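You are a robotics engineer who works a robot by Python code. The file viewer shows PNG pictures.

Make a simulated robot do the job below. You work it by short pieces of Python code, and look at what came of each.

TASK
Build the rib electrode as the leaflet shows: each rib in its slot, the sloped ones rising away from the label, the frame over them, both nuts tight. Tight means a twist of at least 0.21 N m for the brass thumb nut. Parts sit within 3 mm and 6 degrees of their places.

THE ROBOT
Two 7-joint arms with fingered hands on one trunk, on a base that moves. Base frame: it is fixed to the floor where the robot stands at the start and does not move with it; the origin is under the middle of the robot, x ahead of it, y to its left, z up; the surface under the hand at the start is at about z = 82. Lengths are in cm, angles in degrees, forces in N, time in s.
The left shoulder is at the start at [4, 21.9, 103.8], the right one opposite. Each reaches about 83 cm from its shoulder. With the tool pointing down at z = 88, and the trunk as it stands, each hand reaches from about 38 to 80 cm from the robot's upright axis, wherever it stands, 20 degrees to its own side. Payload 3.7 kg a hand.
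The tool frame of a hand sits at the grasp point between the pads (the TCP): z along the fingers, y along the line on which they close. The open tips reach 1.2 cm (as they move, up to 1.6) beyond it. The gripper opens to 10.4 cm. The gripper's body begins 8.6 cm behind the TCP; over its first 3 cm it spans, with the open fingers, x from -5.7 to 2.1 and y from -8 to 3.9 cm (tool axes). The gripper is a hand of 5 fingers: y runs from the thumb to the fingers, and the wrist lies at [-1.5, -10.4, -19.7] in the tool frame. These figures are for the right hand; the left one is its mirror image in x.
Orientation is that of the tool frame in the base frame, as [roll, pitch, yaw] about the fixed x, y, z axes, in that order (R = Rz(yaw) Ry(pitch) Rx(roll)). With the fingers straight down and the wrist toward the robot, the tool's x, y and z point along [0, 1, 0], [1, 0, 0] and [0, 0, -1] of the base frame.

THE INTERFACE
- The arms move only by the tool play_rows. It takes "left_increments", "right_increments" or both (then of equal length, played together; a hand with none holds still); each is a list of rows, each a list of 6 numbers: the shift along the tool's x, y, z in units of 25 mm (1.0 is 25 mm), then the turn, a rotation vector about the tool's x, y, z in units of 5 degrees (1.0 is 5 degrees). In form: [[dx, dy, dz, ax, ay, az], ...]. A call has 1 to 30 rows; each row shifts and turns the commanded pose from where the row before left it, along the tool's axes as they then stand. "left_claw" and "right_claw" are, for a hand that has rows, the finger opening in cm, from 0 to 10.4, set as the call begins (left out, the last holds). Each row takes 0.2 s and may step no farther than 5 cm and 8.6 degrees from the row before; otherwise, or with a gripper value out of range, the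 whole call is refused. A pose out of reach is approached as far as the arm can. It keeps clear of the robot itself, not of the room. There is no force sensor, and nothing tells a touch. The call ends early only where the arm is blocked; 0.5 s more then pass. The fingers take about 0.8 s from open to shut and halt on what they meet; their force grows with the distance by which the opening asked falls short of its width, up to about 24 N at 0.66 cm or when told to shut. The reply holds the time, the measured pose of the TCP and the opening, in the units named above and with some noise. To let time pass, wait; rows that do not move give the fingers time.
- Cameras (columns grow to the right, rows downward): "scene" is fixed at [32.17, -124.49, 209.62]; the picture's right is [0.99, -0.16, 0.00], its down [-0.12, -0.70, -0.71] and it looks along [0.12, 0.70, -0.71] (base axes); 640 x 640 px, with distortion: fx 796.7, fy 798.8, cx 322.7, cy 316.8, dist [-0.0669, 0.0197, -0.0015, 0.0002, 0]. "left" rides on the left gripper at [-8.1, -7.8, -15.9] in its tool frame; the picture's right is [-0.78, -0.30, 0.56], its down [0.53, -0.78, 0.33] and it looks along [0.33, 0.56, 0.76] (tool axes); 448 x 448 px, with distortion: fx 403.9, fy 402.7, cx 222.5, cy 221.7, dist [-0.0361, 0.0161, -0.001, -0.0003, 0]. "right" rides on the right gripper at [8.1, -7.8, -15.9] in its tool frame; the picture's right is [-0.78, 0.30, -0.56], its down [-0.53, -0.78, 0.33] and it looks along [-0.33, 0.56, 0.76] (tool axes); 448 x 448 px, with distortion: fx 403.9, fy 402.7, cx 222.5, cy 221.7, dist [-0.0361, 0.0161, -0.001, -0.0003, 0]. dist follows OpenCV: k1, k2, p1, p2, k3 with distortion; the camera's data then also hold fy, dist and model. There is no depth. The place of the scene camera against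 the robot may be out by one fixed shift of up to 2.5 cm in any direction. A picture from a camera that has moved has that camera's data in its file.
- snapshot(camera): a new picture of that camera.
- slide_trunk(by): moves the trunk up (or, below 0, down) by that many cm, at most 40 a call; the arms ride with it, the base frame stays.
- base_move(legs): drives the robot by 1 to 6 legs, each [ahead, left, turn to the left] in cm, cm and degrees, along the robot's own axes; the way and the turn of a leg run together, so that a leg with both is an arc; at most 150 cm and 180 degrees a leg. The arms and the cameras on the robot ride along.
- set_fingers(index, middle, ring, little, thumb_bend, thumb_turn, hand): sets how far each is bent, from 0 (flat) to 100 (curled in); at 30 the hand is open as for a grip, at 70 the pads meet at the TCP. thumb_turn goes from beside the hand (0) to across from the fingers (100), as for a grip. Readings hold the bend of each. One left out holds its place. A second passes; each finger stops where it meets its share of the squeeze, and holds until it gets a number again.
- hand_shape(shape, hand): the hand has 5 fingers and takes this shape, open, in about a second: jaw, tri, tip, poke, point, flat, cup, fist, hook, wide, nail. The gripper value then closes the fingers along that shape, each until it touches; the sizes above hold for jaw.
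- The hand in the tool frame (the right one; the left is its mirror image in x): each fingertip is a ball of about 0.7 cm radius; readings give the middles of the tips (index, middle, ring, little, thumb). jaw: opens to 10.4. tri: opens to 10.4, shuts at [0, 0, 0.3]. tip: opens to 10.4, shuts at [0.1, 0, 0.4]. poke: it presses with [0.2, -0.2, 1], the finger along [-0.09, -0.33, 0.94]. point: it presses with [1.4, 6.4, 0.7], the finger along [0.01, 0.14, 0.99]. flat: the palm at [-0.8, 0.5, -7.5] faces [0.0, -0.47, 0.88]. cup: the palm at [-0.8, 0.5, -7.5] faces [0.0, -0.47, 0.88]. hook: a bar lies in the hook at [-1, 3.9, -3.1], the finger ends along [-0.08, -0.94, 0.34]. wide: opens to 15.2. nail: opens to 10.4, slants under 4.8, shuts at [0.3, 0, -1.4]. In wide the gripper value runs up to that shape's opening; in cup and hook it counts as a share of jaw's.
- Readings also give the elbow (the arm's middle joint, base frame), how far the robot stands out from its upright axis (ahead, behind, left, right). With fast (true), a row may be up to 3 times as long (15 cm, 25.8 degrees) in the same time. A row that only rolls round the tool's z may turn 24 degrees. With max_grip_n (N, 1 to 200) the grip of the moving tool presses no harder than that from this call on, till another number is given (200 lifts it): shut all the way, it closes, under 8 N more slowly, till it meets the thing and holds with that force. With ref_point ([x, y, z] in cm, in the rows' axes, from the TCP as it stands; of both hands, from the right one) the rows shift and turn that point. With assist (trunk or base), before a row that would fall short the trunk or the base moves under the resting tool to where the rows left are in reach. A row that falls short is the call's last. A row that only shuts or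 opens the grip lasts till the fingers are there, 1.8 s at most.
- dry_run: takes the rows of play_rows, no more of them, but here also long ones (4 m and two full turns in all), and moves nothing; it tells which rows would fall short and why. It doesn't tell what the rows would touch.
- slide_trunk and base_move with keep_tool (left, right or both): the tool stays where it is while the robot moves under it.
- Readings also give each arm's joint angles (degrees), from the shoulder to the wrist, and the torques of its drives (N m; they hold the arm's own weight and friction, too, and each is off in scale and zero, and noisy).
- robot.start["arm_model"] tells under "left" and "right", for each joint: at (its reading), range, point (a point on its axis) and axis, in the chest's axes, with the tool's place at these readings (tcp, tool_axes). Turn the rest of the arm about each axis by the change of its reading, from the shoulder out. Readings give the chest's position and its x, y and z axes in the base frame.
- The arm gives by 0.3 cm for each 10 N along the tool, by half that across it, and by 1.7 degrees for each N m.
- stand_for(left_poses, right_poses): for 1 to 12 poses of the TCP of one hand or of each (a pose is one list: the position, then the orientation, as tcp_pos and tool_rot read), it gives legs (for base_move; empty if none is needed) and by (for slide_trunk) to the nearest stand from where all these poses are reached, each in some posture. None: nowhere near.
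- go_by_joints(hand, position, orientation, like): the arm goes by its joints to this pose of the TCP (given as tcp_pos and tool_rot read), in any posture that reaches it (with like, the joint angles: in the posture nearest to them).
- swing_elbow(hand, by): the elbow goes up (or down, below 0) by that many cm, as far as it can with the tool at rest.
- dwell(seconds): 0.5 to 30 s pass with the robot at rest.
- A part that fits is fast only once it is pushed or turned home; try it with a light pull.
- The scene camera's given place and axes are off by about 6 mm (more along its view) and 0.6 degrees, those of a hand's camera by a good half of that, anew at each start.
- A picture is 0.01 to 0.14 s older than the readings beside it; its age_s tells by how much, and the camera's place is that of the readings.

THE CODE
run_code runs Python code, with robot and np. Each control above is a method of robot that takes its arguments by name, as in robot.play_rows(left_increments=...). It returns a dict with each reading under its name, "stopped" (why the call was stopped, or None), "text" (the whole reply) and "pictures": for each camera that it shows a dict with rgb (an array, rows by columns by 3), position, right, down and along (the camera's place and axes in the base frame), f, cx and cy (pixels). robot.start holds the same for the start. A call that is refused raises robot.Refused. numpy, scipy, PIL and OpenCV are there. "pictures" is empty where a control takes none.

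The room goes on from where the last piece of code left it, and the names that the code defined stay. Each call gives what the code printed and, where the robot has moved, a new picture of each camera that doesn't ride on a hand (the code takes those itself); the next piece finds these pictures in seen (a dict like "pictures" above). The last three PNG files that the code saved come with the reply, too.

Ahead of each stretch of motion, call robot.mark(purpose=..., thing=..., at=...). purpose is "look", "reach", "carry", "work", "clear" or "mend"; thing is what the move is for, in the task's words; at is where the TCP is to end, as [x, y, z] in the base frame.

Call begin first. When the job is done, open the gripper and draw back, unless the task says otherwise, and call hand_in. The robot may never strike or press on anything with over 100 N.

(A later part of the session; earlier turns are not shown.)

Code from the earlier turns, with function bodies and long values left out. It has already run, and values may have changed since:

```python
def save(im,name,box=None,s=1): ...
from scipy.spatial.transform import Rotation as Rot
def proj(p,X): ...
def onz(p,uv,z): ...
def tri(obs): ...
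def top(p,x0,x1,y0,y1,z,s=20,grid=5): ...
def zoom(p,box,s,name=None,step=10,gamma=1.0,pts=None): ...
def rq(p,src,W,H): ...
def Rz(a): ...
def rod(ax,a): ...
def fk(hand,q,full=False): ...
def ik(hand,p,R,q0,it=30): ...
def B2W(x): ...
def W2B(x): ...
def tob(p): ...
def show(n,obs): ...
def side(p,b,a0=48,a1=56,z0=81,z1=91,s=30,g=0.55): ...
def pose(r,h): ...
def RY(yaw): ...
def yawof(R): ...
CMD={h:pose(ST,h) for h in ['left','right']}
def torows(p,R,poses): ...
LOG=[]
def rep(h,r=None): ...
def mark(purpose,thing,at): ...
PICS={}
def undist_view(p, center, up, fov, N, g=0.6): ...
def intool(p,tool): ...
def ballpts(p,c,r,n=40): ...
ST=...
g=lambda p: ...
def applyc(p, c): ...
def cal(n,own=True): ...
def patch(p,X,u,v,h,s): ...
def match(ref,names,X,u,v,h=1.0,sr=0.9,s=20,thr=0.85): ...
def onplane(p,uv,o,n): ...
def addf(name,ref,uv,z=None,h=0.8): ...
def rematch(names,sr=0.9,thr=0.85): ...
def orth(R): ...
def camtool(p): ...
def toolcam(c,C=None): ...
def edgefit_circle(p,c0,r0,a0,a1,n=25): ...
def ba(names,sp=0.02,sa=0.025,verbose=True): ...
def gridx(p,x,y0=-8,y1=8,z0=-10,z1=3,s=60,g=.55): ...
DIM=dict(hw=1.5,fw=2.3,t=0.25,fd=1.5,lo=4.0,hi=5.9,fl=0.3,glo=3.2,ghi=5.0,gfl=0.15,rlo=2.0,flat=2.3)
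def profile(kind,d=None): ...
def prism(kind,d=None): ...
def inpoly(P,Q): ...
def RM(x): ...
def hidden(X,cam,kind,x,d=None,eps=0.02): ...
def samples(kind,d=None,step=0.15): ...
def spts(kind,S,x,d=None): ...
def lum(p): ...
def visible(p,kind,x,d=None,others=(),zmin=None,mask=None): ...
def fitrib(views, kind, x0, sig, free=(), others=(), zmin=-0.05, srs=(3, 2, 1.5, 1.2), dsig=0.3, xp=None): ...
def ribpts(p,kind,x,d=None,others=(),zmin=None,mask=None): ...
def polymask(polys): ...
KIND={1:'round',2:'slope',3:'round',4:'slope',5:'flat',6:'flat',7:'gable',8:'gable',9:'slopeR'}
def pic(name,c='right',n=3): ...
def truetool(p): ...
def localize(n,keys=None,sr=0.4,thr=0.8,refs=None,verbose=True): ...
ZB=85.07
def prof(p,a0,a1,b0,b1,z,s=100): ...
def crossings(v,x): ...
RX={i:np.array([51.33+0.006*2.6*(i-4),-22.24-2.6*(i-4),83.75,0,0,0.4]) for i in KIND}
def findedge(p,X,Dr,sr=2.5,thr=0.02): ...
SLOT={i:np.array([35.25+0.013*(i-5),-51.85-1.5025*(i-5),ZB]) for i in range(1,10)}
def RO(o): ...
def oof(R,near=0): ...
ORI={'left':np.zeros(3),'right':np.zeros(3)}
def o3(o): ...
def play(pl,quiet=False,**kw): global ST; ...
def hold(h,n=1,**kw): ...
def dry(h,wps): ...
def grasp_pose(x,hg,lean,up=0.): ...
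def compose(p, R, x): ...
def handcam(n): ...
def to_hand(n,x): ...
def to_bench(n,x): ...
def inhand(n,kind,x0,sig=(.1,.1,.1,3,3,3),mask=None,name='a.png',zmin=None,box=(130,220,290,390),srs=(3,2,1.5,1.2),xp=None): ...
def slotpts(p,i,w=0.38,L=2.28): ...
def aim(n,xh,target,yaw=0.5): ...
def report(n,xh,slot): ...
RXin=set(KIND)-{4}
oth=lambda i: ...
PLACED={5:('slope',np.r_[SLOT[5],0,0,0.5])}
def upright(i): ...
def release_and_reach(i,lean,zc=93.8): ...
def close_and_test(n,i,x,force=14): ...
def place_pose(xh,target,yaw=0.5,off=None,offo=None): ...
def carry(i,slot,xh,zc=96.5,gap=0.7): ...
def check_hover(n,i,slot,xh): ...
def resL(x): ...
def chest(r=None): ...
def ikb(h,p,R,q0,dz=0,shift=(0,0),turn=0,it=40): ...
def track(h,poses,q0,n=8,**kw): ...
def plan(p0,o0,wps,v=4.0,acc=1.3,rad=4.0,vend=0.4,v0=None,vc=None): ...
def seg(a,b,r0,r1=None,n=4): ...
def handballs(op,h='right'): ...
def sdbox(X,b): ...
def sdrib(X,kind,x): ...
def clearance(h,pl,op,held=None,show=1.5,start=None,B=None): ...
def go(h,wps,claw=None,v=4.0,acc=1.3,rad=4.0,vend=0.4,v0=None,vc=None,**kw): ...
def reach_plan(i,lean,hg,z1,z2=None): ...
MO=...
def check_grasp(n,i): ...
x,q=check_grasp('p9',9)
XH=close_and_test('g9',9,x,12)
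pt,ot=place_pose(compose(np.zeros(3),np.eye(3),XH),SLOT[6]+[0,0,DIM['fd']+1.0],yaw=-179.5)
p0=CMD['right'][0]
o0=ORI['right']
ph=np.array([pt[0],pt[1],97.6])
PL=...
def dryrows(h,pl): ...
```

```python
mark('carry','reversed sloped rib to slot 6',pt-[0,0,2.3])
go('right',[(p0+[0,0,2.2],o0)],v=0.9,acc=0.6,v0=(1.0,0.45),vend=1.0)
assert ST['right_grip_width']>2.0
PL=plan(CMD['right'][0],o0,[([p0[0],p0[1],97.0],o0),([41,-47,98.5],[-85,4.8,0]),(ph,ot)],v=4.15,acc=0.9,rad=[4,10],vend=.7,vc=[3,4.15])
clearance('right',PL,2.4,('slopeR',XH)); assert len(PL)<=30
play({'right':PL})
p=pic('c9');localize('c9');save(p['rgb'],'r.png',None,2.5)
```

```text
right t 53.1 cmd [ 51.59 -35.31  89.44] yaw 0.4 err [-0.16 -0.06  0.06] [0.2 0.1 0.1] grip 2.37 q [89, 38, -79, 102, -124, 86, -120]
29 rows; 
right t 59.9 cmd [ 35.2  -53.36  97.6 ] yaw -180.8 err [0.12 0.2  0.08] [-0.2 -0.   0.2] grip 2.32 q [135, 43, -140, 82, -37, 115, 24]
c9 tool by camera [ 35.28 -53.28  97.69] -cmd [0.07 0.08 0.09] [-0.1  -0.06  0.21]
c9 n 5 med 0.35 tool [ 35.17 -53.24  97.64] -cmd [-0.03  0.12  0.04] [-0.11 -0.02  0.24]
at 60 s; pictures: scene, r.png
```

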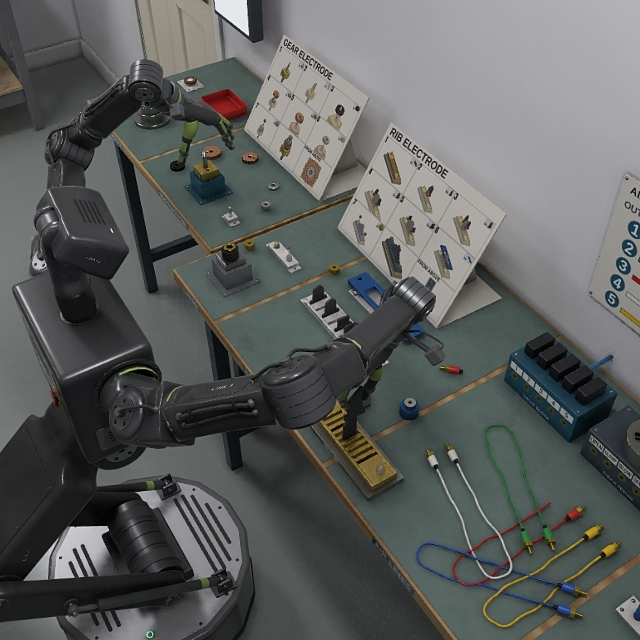

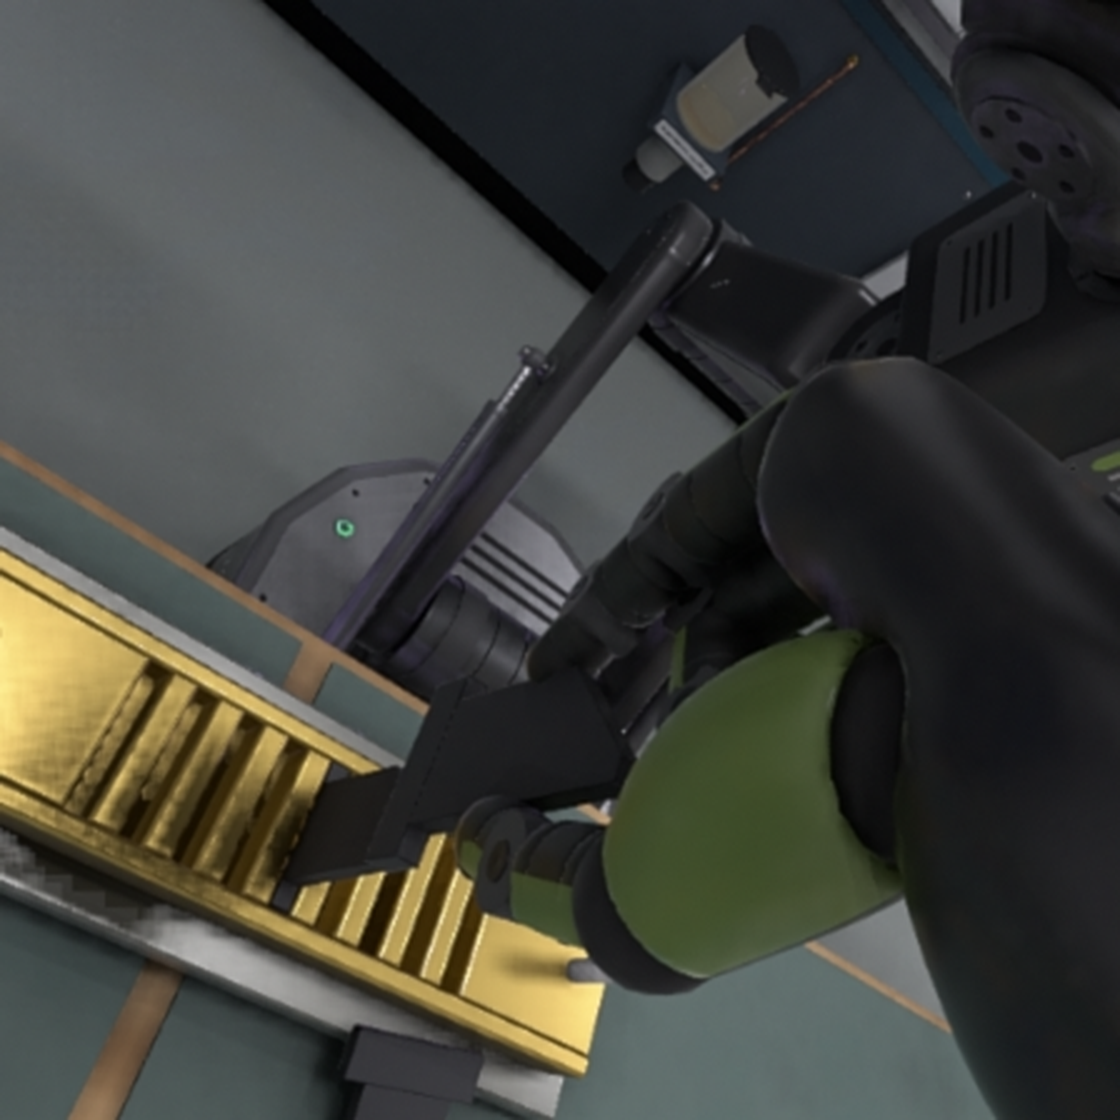

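```python
a=top(cal('c9'),30,44,-64,-39,ZB,48,1); b=top(cal('b1'),30,40,-64,-39,ZB,48,1)
save(np.vstack([a,b]),'b.png')
XH=inhand('c9','slopeR',XH,sig=(.06,.06,.05,2,2,2)); report('c9',XH,6)
for a0 in [33.4,36.6]:
    im=prof(cal('c9'),a0,a0+.4,-59.2,-44.8,ZB); c_=crossings(im.mean(0),-44.8-(np.arange(im.shape[1])+.5)/100); print(a0,[float(x*1) for x,s in c_ if s<0],[float(x) for x,s in c_ if s>0])
```

```text
slopeR x [-0.24  0.36 -3.24  5.35  1.54  0.3 ] +- [0.02 0.02 0.04 0.2  0.18 0.31] {} n 125 med 0.31
foot-slot [0.09 0.01 8.01] shoulder-slot [0.08 0.02 9.31] yaw,pitch,roll [179.7   0.4   0.6]
33.4 [-48.22, -52.97, -54.46, -55.96, -57.46] [-47.72, -52.24, -53.76, -55.26, -56.78, -58.32]
36.6 [-45.42, -46.93, -48.43, -49.92, -51.42, -57.42] [-45.26, -46.18, -47.7, -49.18, -49.78, -50.7, -58.3]
at 60 s; pictures: b.png, a.png
```

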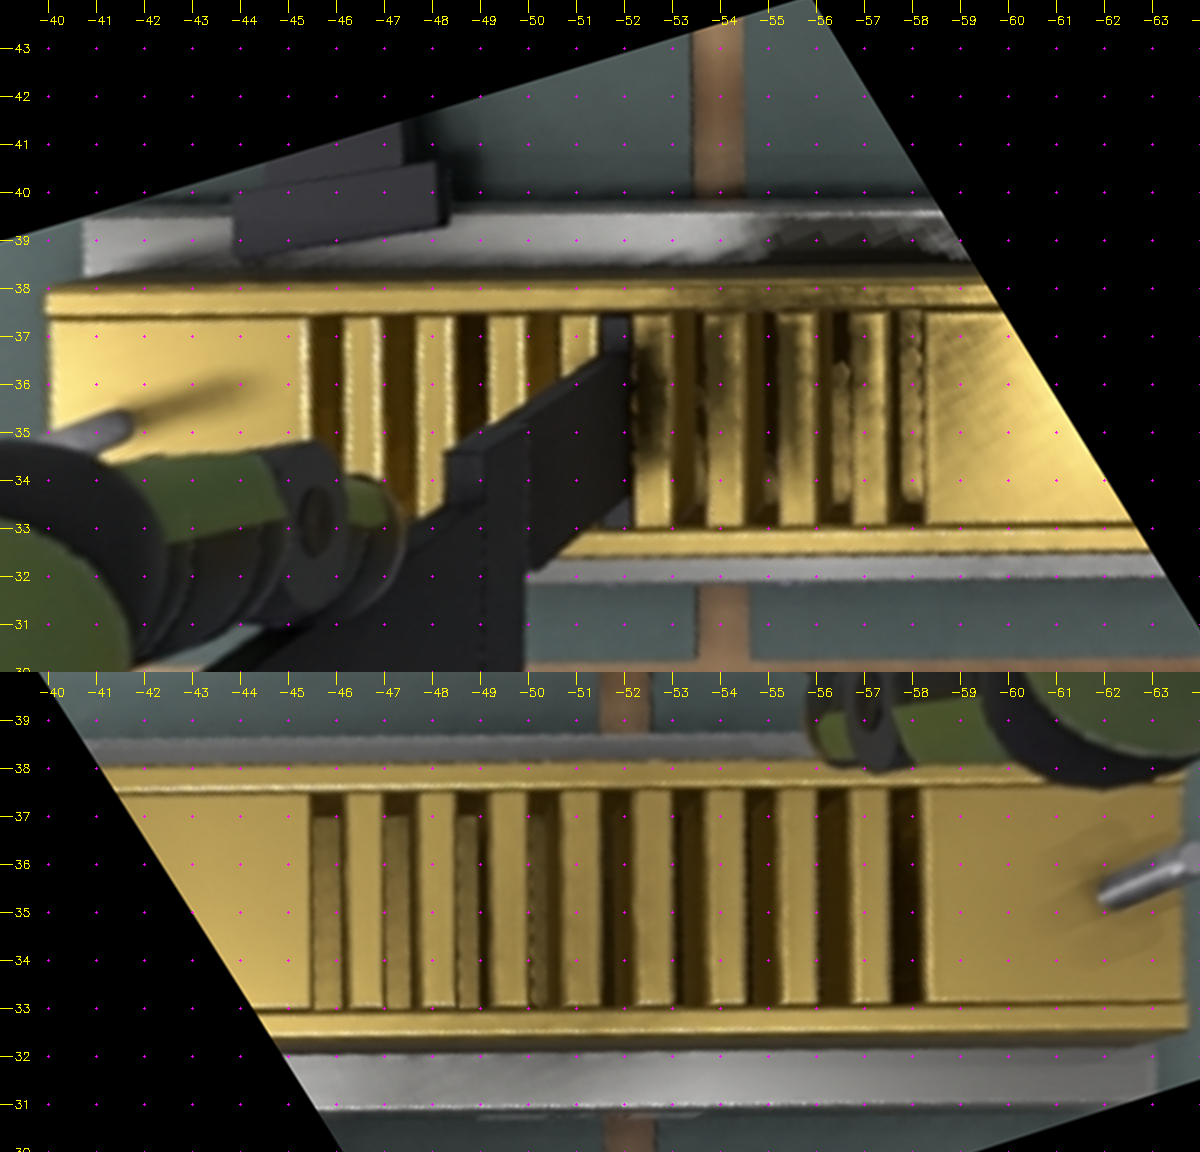

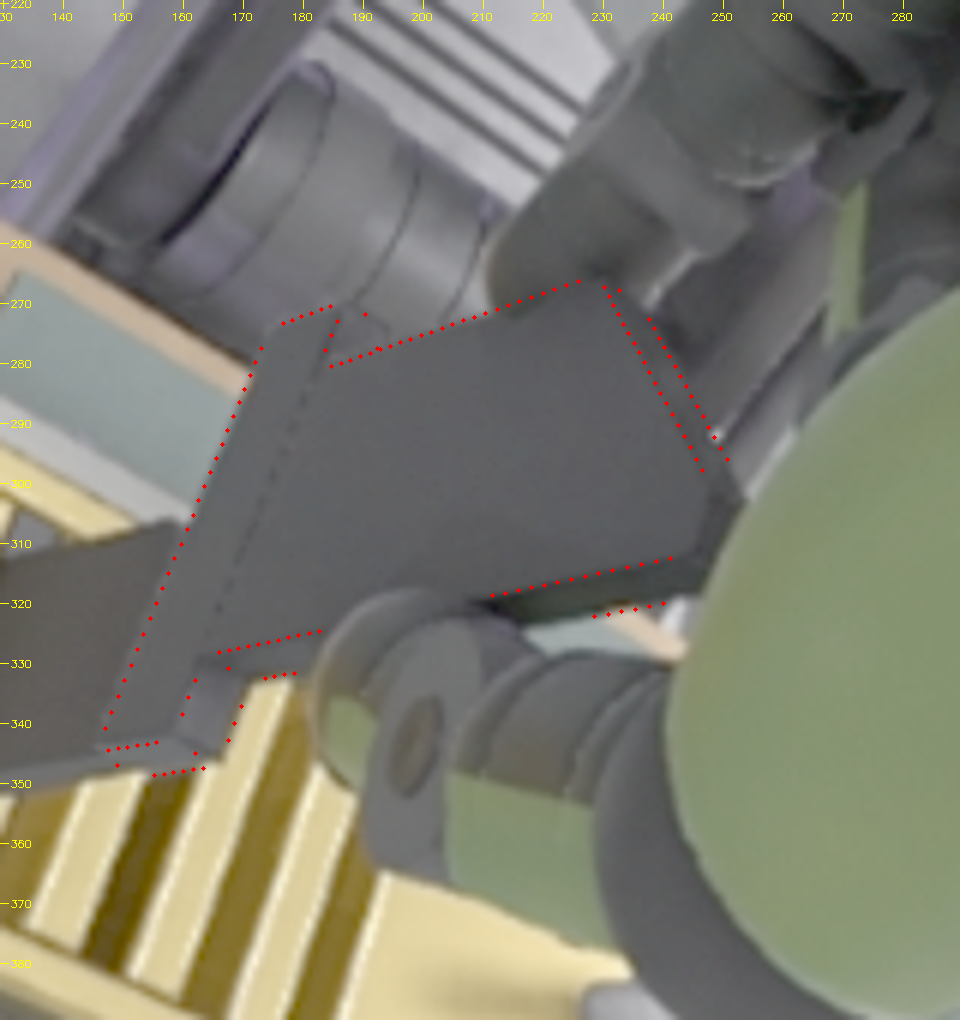

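```python
def base_off(n,slots):
    p=cal(n); X=[];Dr=[];T=[]
    Rb=Rz(0.5)
    for i in slots:
        for s in (-1,1):
            for u in np.linspace(-1.9,1.9,12): X.append(SLOT[i]+Rb@[u,s*.385,0]);Dr.append(Rb[:,0]);T.append(s)
    for s in (-1,1):
        for v in np.linspace(-11,11,60): X.append(SLOT[5]+Rb@[s*2.81,v,0]);Dr.append(Rb[:,1]);T.append(2*s)
    X=np.array(X);Dr=np.array(Dr);T=np.array(T)
    ok=np.ones(len(X),bool)
    for k,x in PLACED.values(): ok&=~hidden(X,p['position'],k,x,eps=-.15)
    uv=proj(p,X); ui=np.clip(uv.round().astype(int),0,447); ok&=~MHAND[ui[:,1],ui[:,0]]
    e,nr,ok2,w=findedge(p,X,Dr,2.0); ok&=ok2&(w>.6)
    Y=(onz(p,e,ZB)-X)@Rb; f=lambda t,j:(round(float(np.median(Y[ok&(T==t),j])),2),int((ok&(T==t)).sum())) if (ok&(T==t)).any() else None
    print('base edges: b',f(1,1),f(-1,1),' a near/far',f(-2,0),f(2,0))
MHAND=polymask([[(448,190),(360,138),(320,144),(260,180),(205,255),(170,270),(140,345),(190,380),(260,416),(310,400),(362,365),(380,448),(448,448)]])
for n in ['b1','b2','b3','c2','c9']: base_off(n,[1,2,3,7,8,9])
pt,ot=aim('c9',XH,SLOT[6]+[0,0,1.3+0.6],yaw=-179.5); print(pt,ot)
PL=plan(CMD['right'][0],ORI['right'],[(pt,ot)],v=2,acc=0.6,vend=0.3); clearance('right',PL,2.4,('slopeR',XH))
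play({'right':PL})
XH=check_hover('c9b',9,6,XH); base_off('c9b',[7,8,9])
```

```text
base edges: b (0.02, 42) (-0.03, 41)  a near/far (0.03, 49) (0.03, 30)
base edges: b (0.03, 36) (-0.03, 36)  a near/far (0.02, 51) (0.03, 25)
base edges: b (0.02, 36) (-0.03, 36)  a near/far (0.03, 37) (0.05, 26)
base edges: b (0.03, 36) (-0.03, 36)  a near/far (0.03, 33) (0.05, 28)
base edges: b (0.02, 49) (0.01, 49)  a near/far (0.03, 32) (-0.08, 50)
[ 35.13730268 -53.42304942  90.19421277] [-179.96948574    5.45125335   -1.56730696]
7 rows; hand/slot5 0.65 (row 5.0, part [0.0, -2.0, 0.3]); rib/brass 0.55 (row 7.8, part [0.7, -2.2, 4.5]); rib/slot5 1.10 (row 3.5, part [0.2, 1.1, 4.6])
right t 61.7 cmd [ 35.14 -53.42  90.19] yaw -180.0 err [-0.02  0.14  0.04] [-0.1 -0.2 -0.2] grip 2.32 q [126, 47, -136, 86, -43, 108, 25]
c9b tool by camera [ 35.17 -53.47  90.25] -cmd [ 0.03 -0.05  0.05] [-0.15 -0.21 -0.09]
c9b n 3 med 0.37 tool [ 35.08 -53.42  90.24] -cmd [-0.06  0.    0.04] [-0.15 -0.17 -0.09]
slopeR x [-0.23  0.38 -3.21  5.48  1.19 -0.07] +- [0.02 0.02 0.04 0.16 0.14 0.21] {} n 115 med 0.11
foot-slot [-0.04 -0.15  0.63] shoulder-slot [-0.03 -0.15  1.93] yaw,pitch,roll [179.8  -0.2   0.2]
base edges: b (-0.01, 35) (-0.03, 34)  a near/far (0.02, 25) (-0.07, 52)
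at 62 s; pictures: scene, a.png
```

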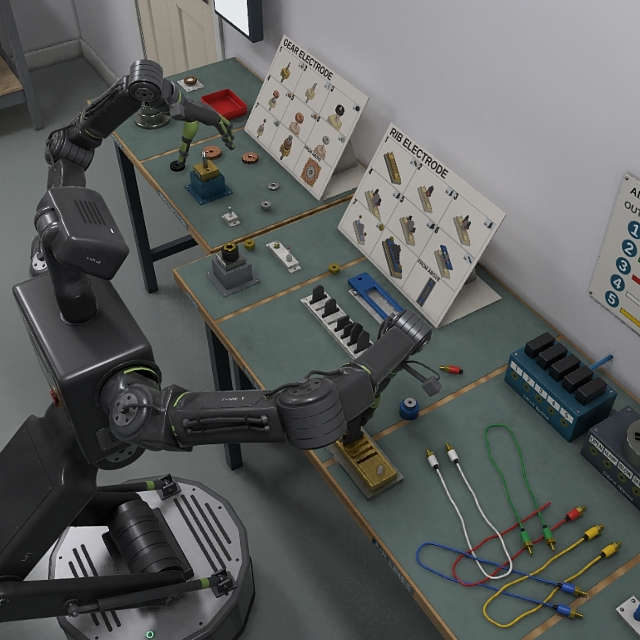

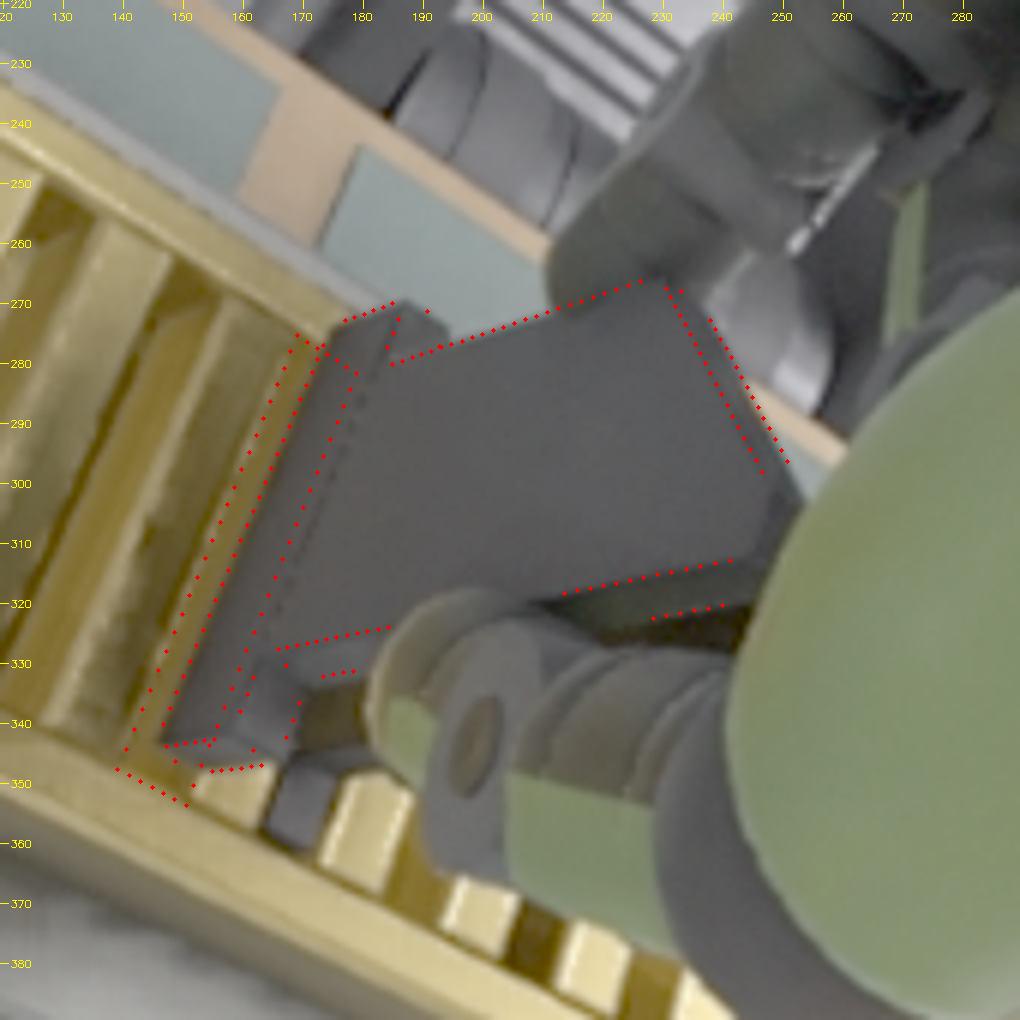

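```python
pt,ot=aim('c9b',XH,SLOT[6]+[-0.02,-0.04,1.3+0.15],yaw=-179.5); print(pt-CMD['right'][0],ot)
go('right',[(pt,ot)],v=0.3,acc=0.3,vend=0.3)
XH=check_hover('c9c',9,6,XH); base_off('c9c',[7,8,9])
```

```text
[ 0.00069058  0.09423812 -0.47864207] [-179.27959007    5.63491759   -1.35416791]
right t 62.7 cmd [ 35.14 -53.33  89.72] yaw -179.3 err [-0.02  0.14  0.04] [ 0.1 -0.1  0.2] grip 2.37 q [125, 47, -136, 86, -44, 107, 24]
c9c tool by camera [ 35.31 -53.11  89.65] -cmd [ 0.17  0.22 -0.07] [ 0.1  -0.28  0.13]
c9c n 3 med 0.47 tool [ 35.11 -53.17  89.68] -cmd [-0.03  0.16 -0.04] [ 0.08 -0.2   0.15]
slopeR x [-0.27  0.6  -3.2  10.    1.96 -0.19] +- [0.02 0.02 0.04 0.23 0.18 0.28] {} n 112 med 0.24
foot-slot [ 0.07 -0.19  0.06] shoulder-slot [ 0.05 -0.09  1.35] yaw,pitch,roll [-179.3    0.8    4.3]
base edges: b (0.01, 35) (-0.02, 36)  a near/far (0.03, 26) (-0.08, 53)
at 63 s; pictures: scene, a.png
```

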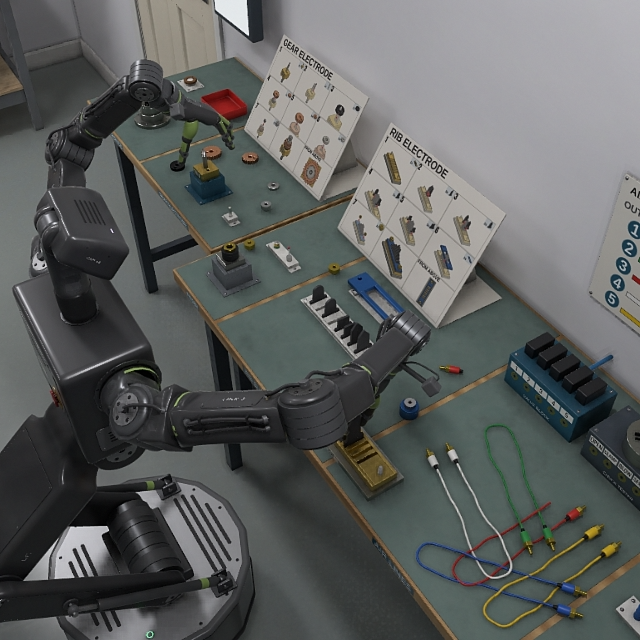

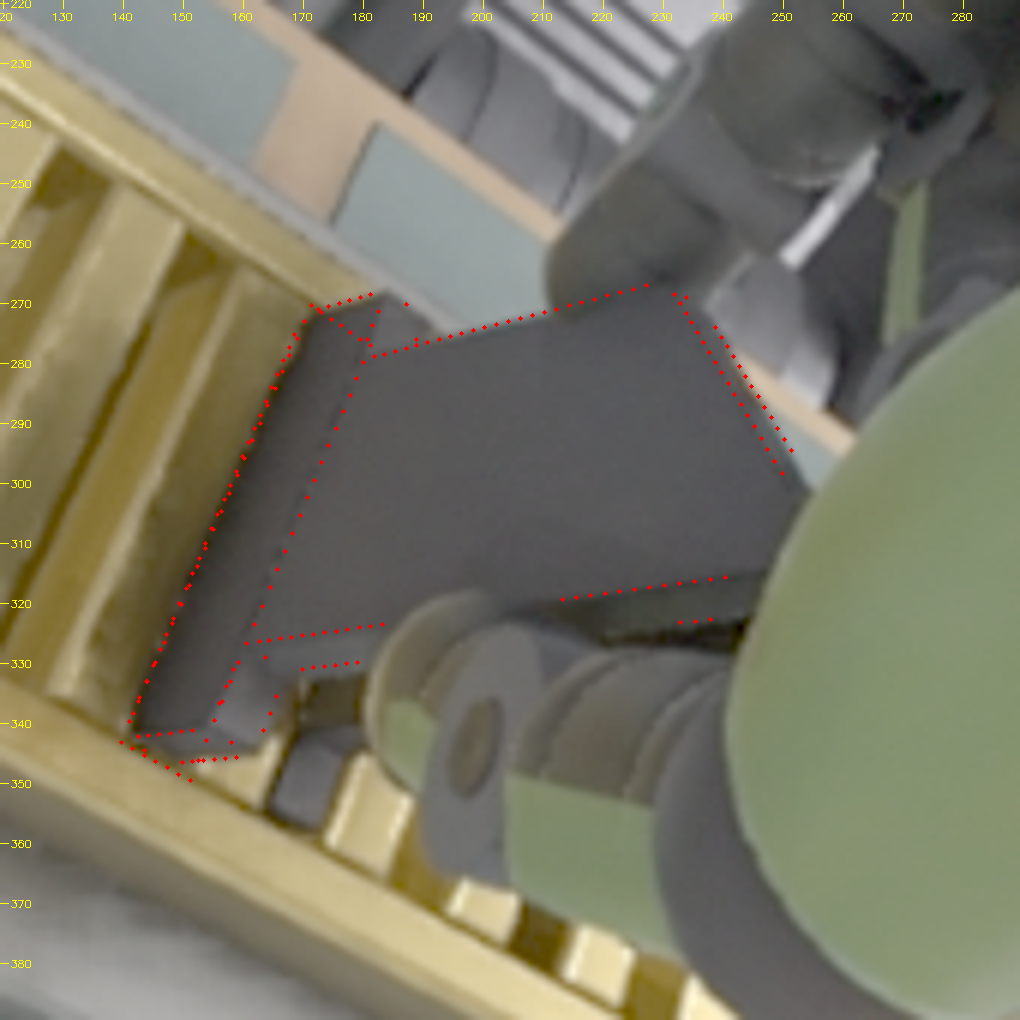

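```python
mark('mend','reversed sloped rib over slot 6',CMD['right'][0])
pt,ot=aim('c9c',XH,SLOT[6]+[-0.02,0.0,1.3+0.4],yaw=-179.5); print(pt-CMD['right'][0],ot)
p0=CMD['right'][0];o0=ORI['right']
play({'right':[(p0+[0,0,.22],o0),((p0+pt)/2+[0,0,.17],(o0+ot)/2),(pt,ot)]})
XH=check_hover('c9d',9,6,XH); base_off('c9d',[7,8,9])
```

```text
[-0.02493158 -0.1531091   0.35966417] [-179.29532164    9.93644679   -2.14055365]
right t 63.7 cmd [ 35.11 -53.48  90.08] yaw -179.3 err [-0.15  0.05  0.1 ] [ 0.2 -0.1 -0.1] grip 2.37 q [124, 49, -135, 84, -42, 109, 21]
c9d tool by camera [ 35.18 -53.45  89.96] -cmd [ 0.07  0.03 -0.12] [ 0.34 -0.1   0.06]
c9d n 3 med 0.41 tool [ 35.   -53.47  90.  ] -cmd [-0.11  0.02 -0.08] [ 0.32 -0.03  0.08]
slopeR x [-0.27  0.42 -3.17  6.58  1.69  0.17] +- [0.02 0.02 0.04 0.19 0.15 0.23] {} n 110 med 0.15
foot-slot [-0.12  0.12  0.42] shoulder-slot [-0.11  0.04  1.72] yaw,pitch,roll [-179.2   -0.4   -3.7]
base edges: b (0.04, 32) (-0.01, 35)  a near/far (0.05, 26) (-0.06, 46)
at 64 s; pictures: scene, a.png
```

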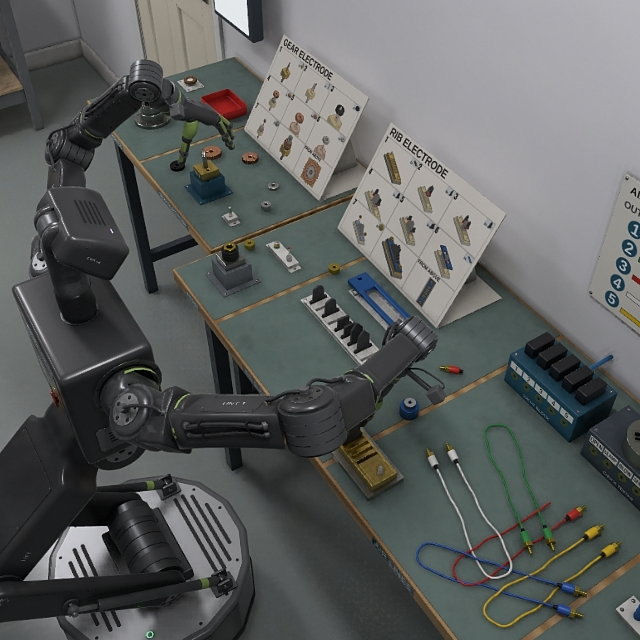

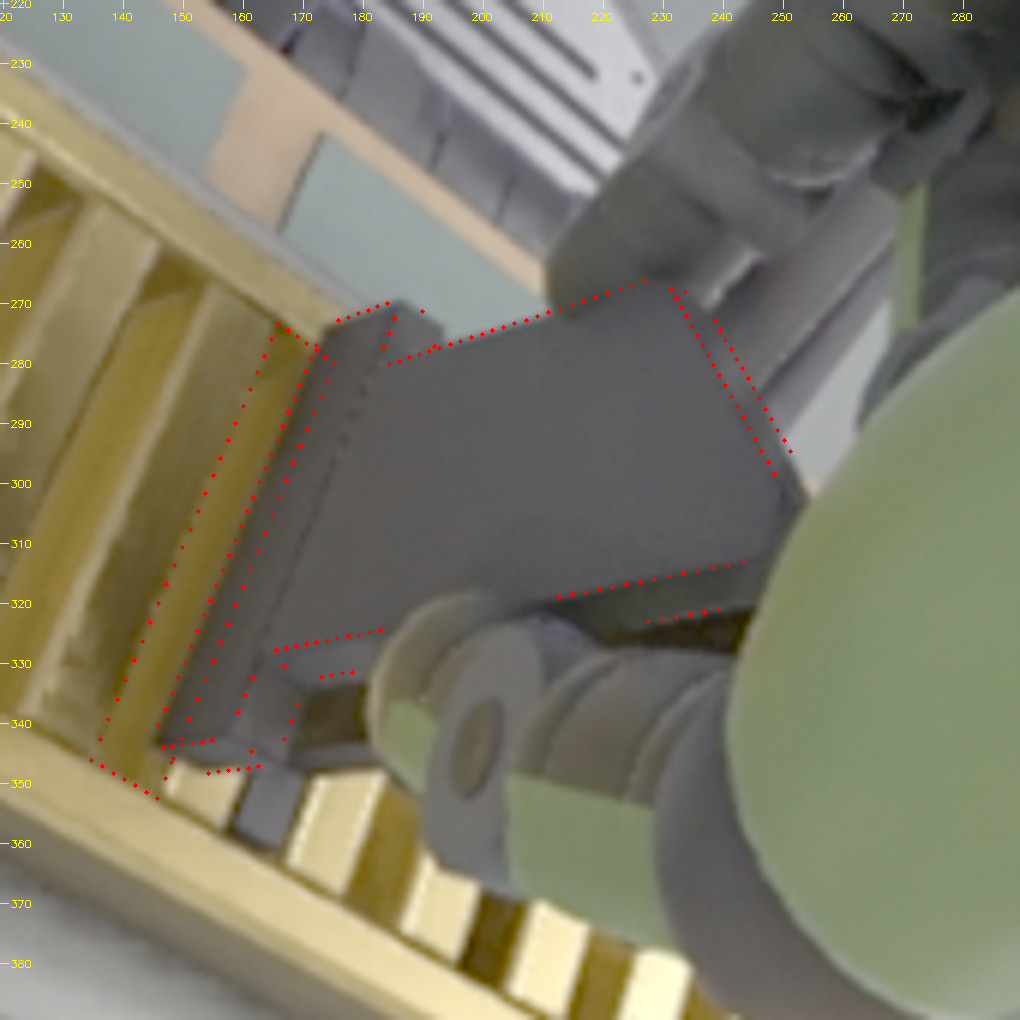

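```python
pt,ot=aim('c9d',XH,SLOT[6]+[-0.02,0.0,1.3+0.35],yaw=-179.5); print(pt-CMD['right'][0],ot)
pt[1]-=0.04
p0=CMD['right'][0];o0=ORI['right']
play({'right':[((p0+pt)/2,(o0+ot)/2),(pt,ot)]})
XH=check_hover('c9e',9,6,XH); base_off('c9e',[7,8,9])
```

```text
[ 0.06872802  0.16622318 -0.06995472] [-179.66525796    6.25412557   -1.72609022]
right t 64.5 cmd [ 35.18 -53.36  90.01] yaw -179.7 err [-0.12  0.12  0.  ] [ 0.2 -0.   0.3] grip 2.33 q [125, 47, -135, 85, -44, 108, 24]
c9e tool by camera [ 35.25 -53.3   90.01] -cmd [0.07 0.06 0.  ] [ 0.28 -0.18  0.26]
c9e n 4 med 0.87 tool [ 35.05 -53.28  90.  ] -cmd [-0.13  0.07 -0.  ] [ 0.26 -0.11  0.29]
slopeR x [-0.32  0.36 -3.17  5.24  2.23  0.58] +- [0.02 0.02 0.04 0.16 0.15 0.21] {} n 111 med 0.11
foot-slot [0.03 0.1  0.44] shoulder-slot [0.02 0.07 1.74] yaw,pitch,roll [-178.9    0.7   -1.3]
base edges: b (0.0, 35) (-0.02, 34)  a near/far (0.03, 25) (-0.07, 43)
at 64 s; pictures: scene, a.png
```

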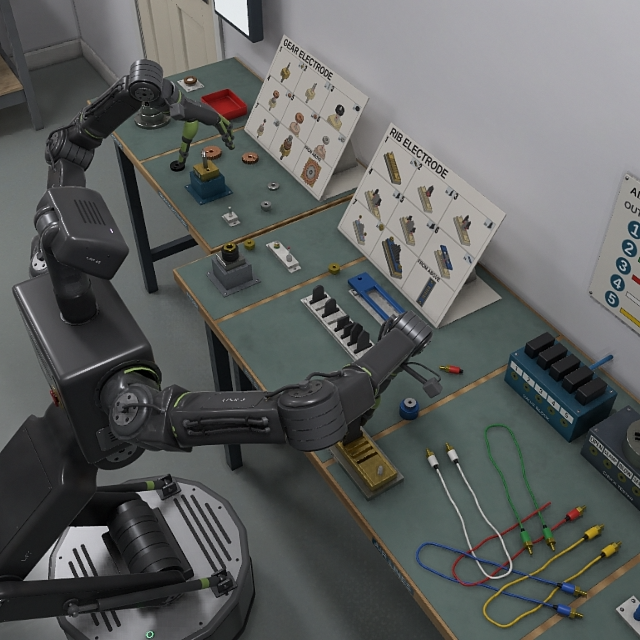

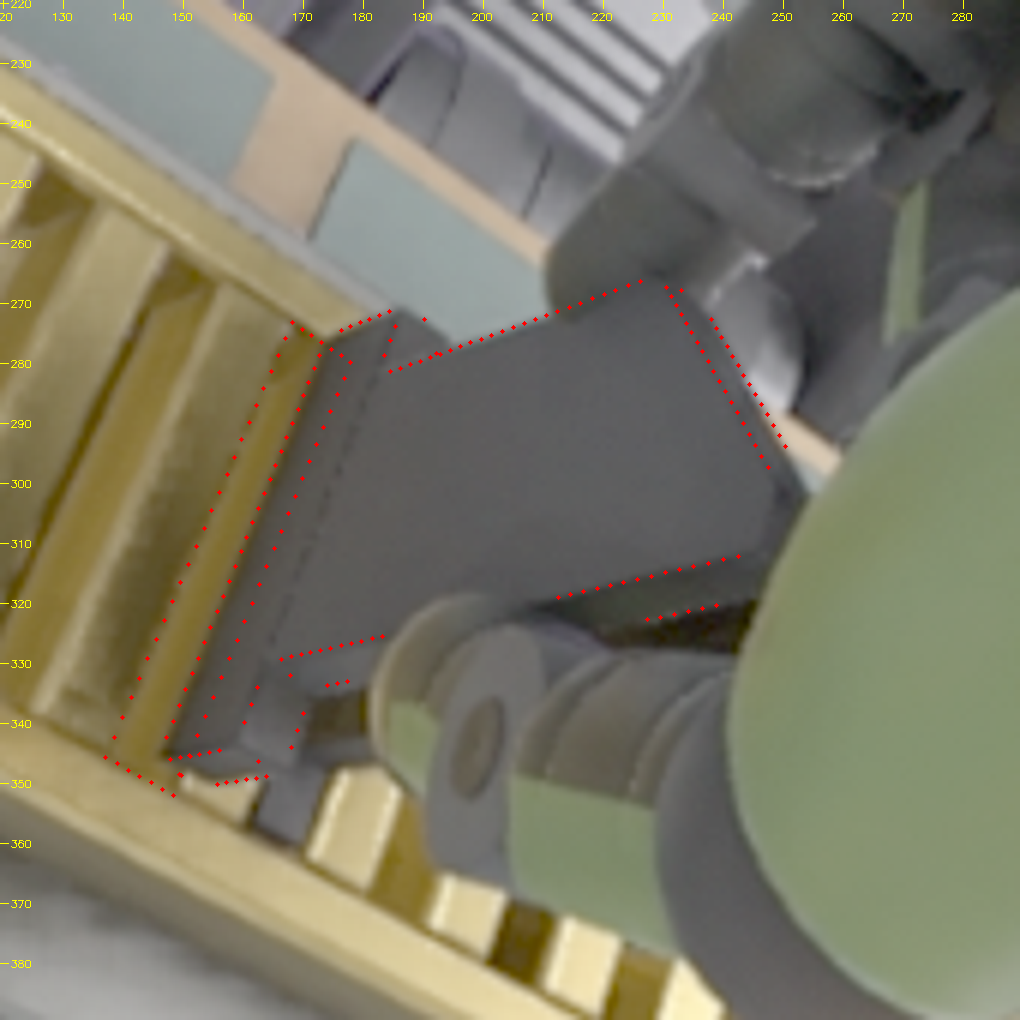

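```python
mark('carry','reversed sloped rib into slot 6',CMD['right'][0]-[0,0,1.7])
pt,ot=aim('c9e',XH,SLOT[6]+[-0.01,0.02,1.3+0.35],yaw=-179.5); print(pt-CMD['right'][0],ot)
play({'right':[(pt,ot),(pt-[0,0,.1],ot),(pt-[0,0,.35],ot),(pt-[0,0,.6],ot)]})
p=pic('c9f');localize('c9f')
x_=inhand('c9f','slopeR',XH,sig=(.06,.06,.05,2,2,2),zmin=-.9); report('c9f',x_,6); base_off('c9f',[7,8,9])
```

```text
[ 0.00818138  0.0200896  -0.08495793] [-180.27414651    4.96930569   -2.36613646]
right t 65.6 cmd [ 35.19 -53.34  89.32] yaw -180.3 err [-0.15  0.18  0.26] [-0.1 -0.5  0.2] grip 1.98 q [124, 46, -136, 85, -44, 108, 25]
c9f tool by camera [ 35.19 -53.32  89.53] -cmd [0.   0.01 0.21] [-0.06 -0.42  0.47]
c9f n 3 med 0.38 tool [ 35.16 -53.31  89.51] -cmd [-0.03  0.03  0.19] [-0.09 -0.4   0.45]
slopeR x [-0.3   0.32 -3.15  5.84  3.72  0.25] +- [0.04 0.04 0.05 0.79 0.6  0.54] {} n 39 med 0.41
foot-slot [ 0.13 -0.03 -0.04] shoulder-slot [ 0.09 -0.01  1.26] yaw,pitch,roll [-179.7    1.8    1. ]
base edges: b (-0.01, 35) (-0.03, 35)  a near/far (0.03, 25) (-0.07, 33)
at 66 s; pictures: scene, a.png
```

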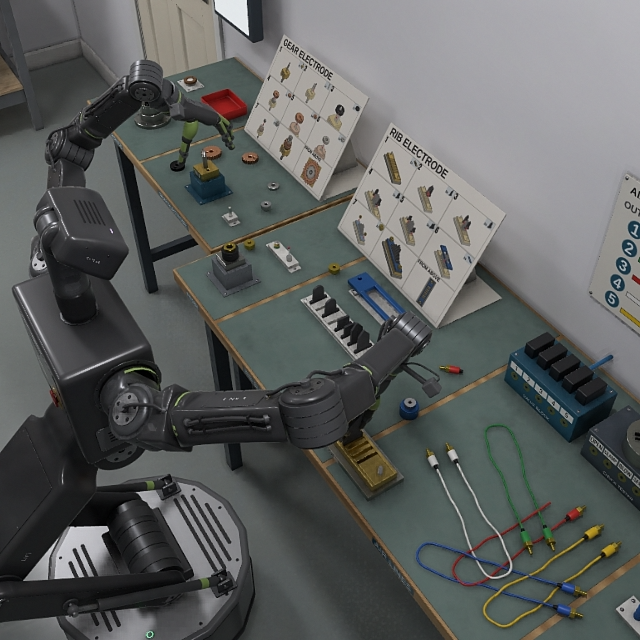

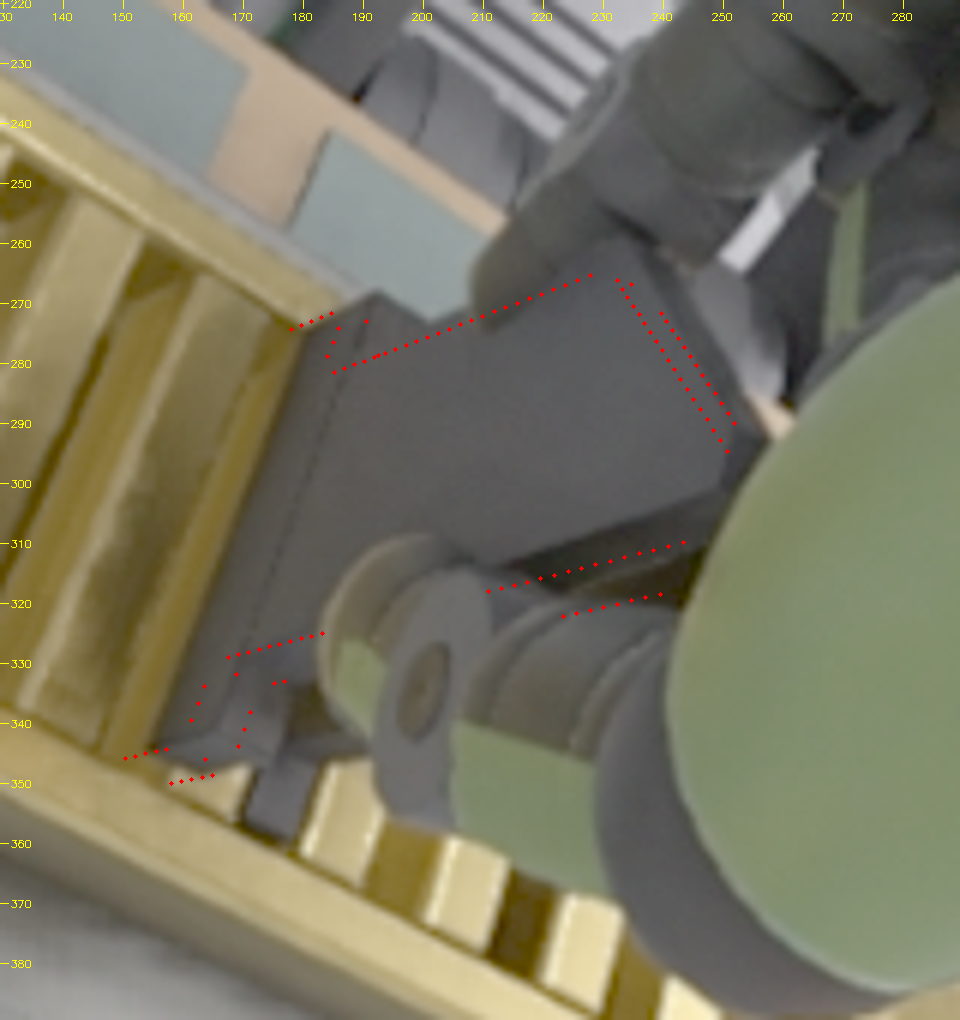

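```python
print(ST['right_fingertips'],ST['right_bend'],ST['right_joint torques'])
for h_,c_,m_,r_ in LOG[-6:]: print(r_['time'],r_['right_fingertips'][0],r_['right_fingertips'][4],r_['right_joint torques'])
a=zoom(PICS['c9e'],(130,240,270,380),5,gamma=.45); b=zoom(PICS['c9f'],(130,240,270,380),5,gamma=.45)
save(np.hstack([a,b]),'b.png')
save(np.vstack([top(cal(n),31.5,39,-58,-48,ZB,70,1) for n in ['c9e','c9f']]),'c.png')
zoom(PICS['c9f'],(140,250,270,370),9,'a.png',gamma=.4)
```

```text
[[0.1, 1.54, 0.41], [-0.75, -0.24, -5.76], [-2.51, -0.34, -6.58], [-3.73, -0.56, -7.07], [0.09, -1.73, 0.3]] [64.0, 100.0, 100.0, 100.0, 62.0, 100.0] [11.76, -4.91, 4.06, -1.59, 0.28, 0.12, -0.02]
59.9 [-0.04, 1.71, 0.39] [0.04, -2.08, 0.25] [12.78, -5.49, 4.67, -2.71, 0.51, 0.58, 0.02]
61.7 [-0.04, 1.71, 0.39] [0.04, -2.08, 0.25] [13.19, -5.29, 5.04, -2.43, 0.43, 0.64, -0.05]
62.7 [-0.04, 1.71, 0.39] [0.04, -2.08, 0.25] [13.23, -4.34, 4.46, -1.52, 0.38, 0.57, 0.07]
63.7 [-0.04, 1.71, 0.39] [0.04, -2.08, 0.25] [12.91, -5.54, 4.96, -1.76, 0.48, 0.49, -0.02]
64.5 [-0.04, 1.71, 0.39] [0.04, -2.08, 0.25] [13.9, -4.04, 4.79, -2.2, 0.38, 0.68, -0.02]
65.6 [0.1, 1.54, 0.41] [0.09, -1.73, 0.3] [11.76, -4.91, 4.06, -1.59, 0.28, 0.12, -0.02]
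at 66 s; pictures: b.png, c.png, a.png
```

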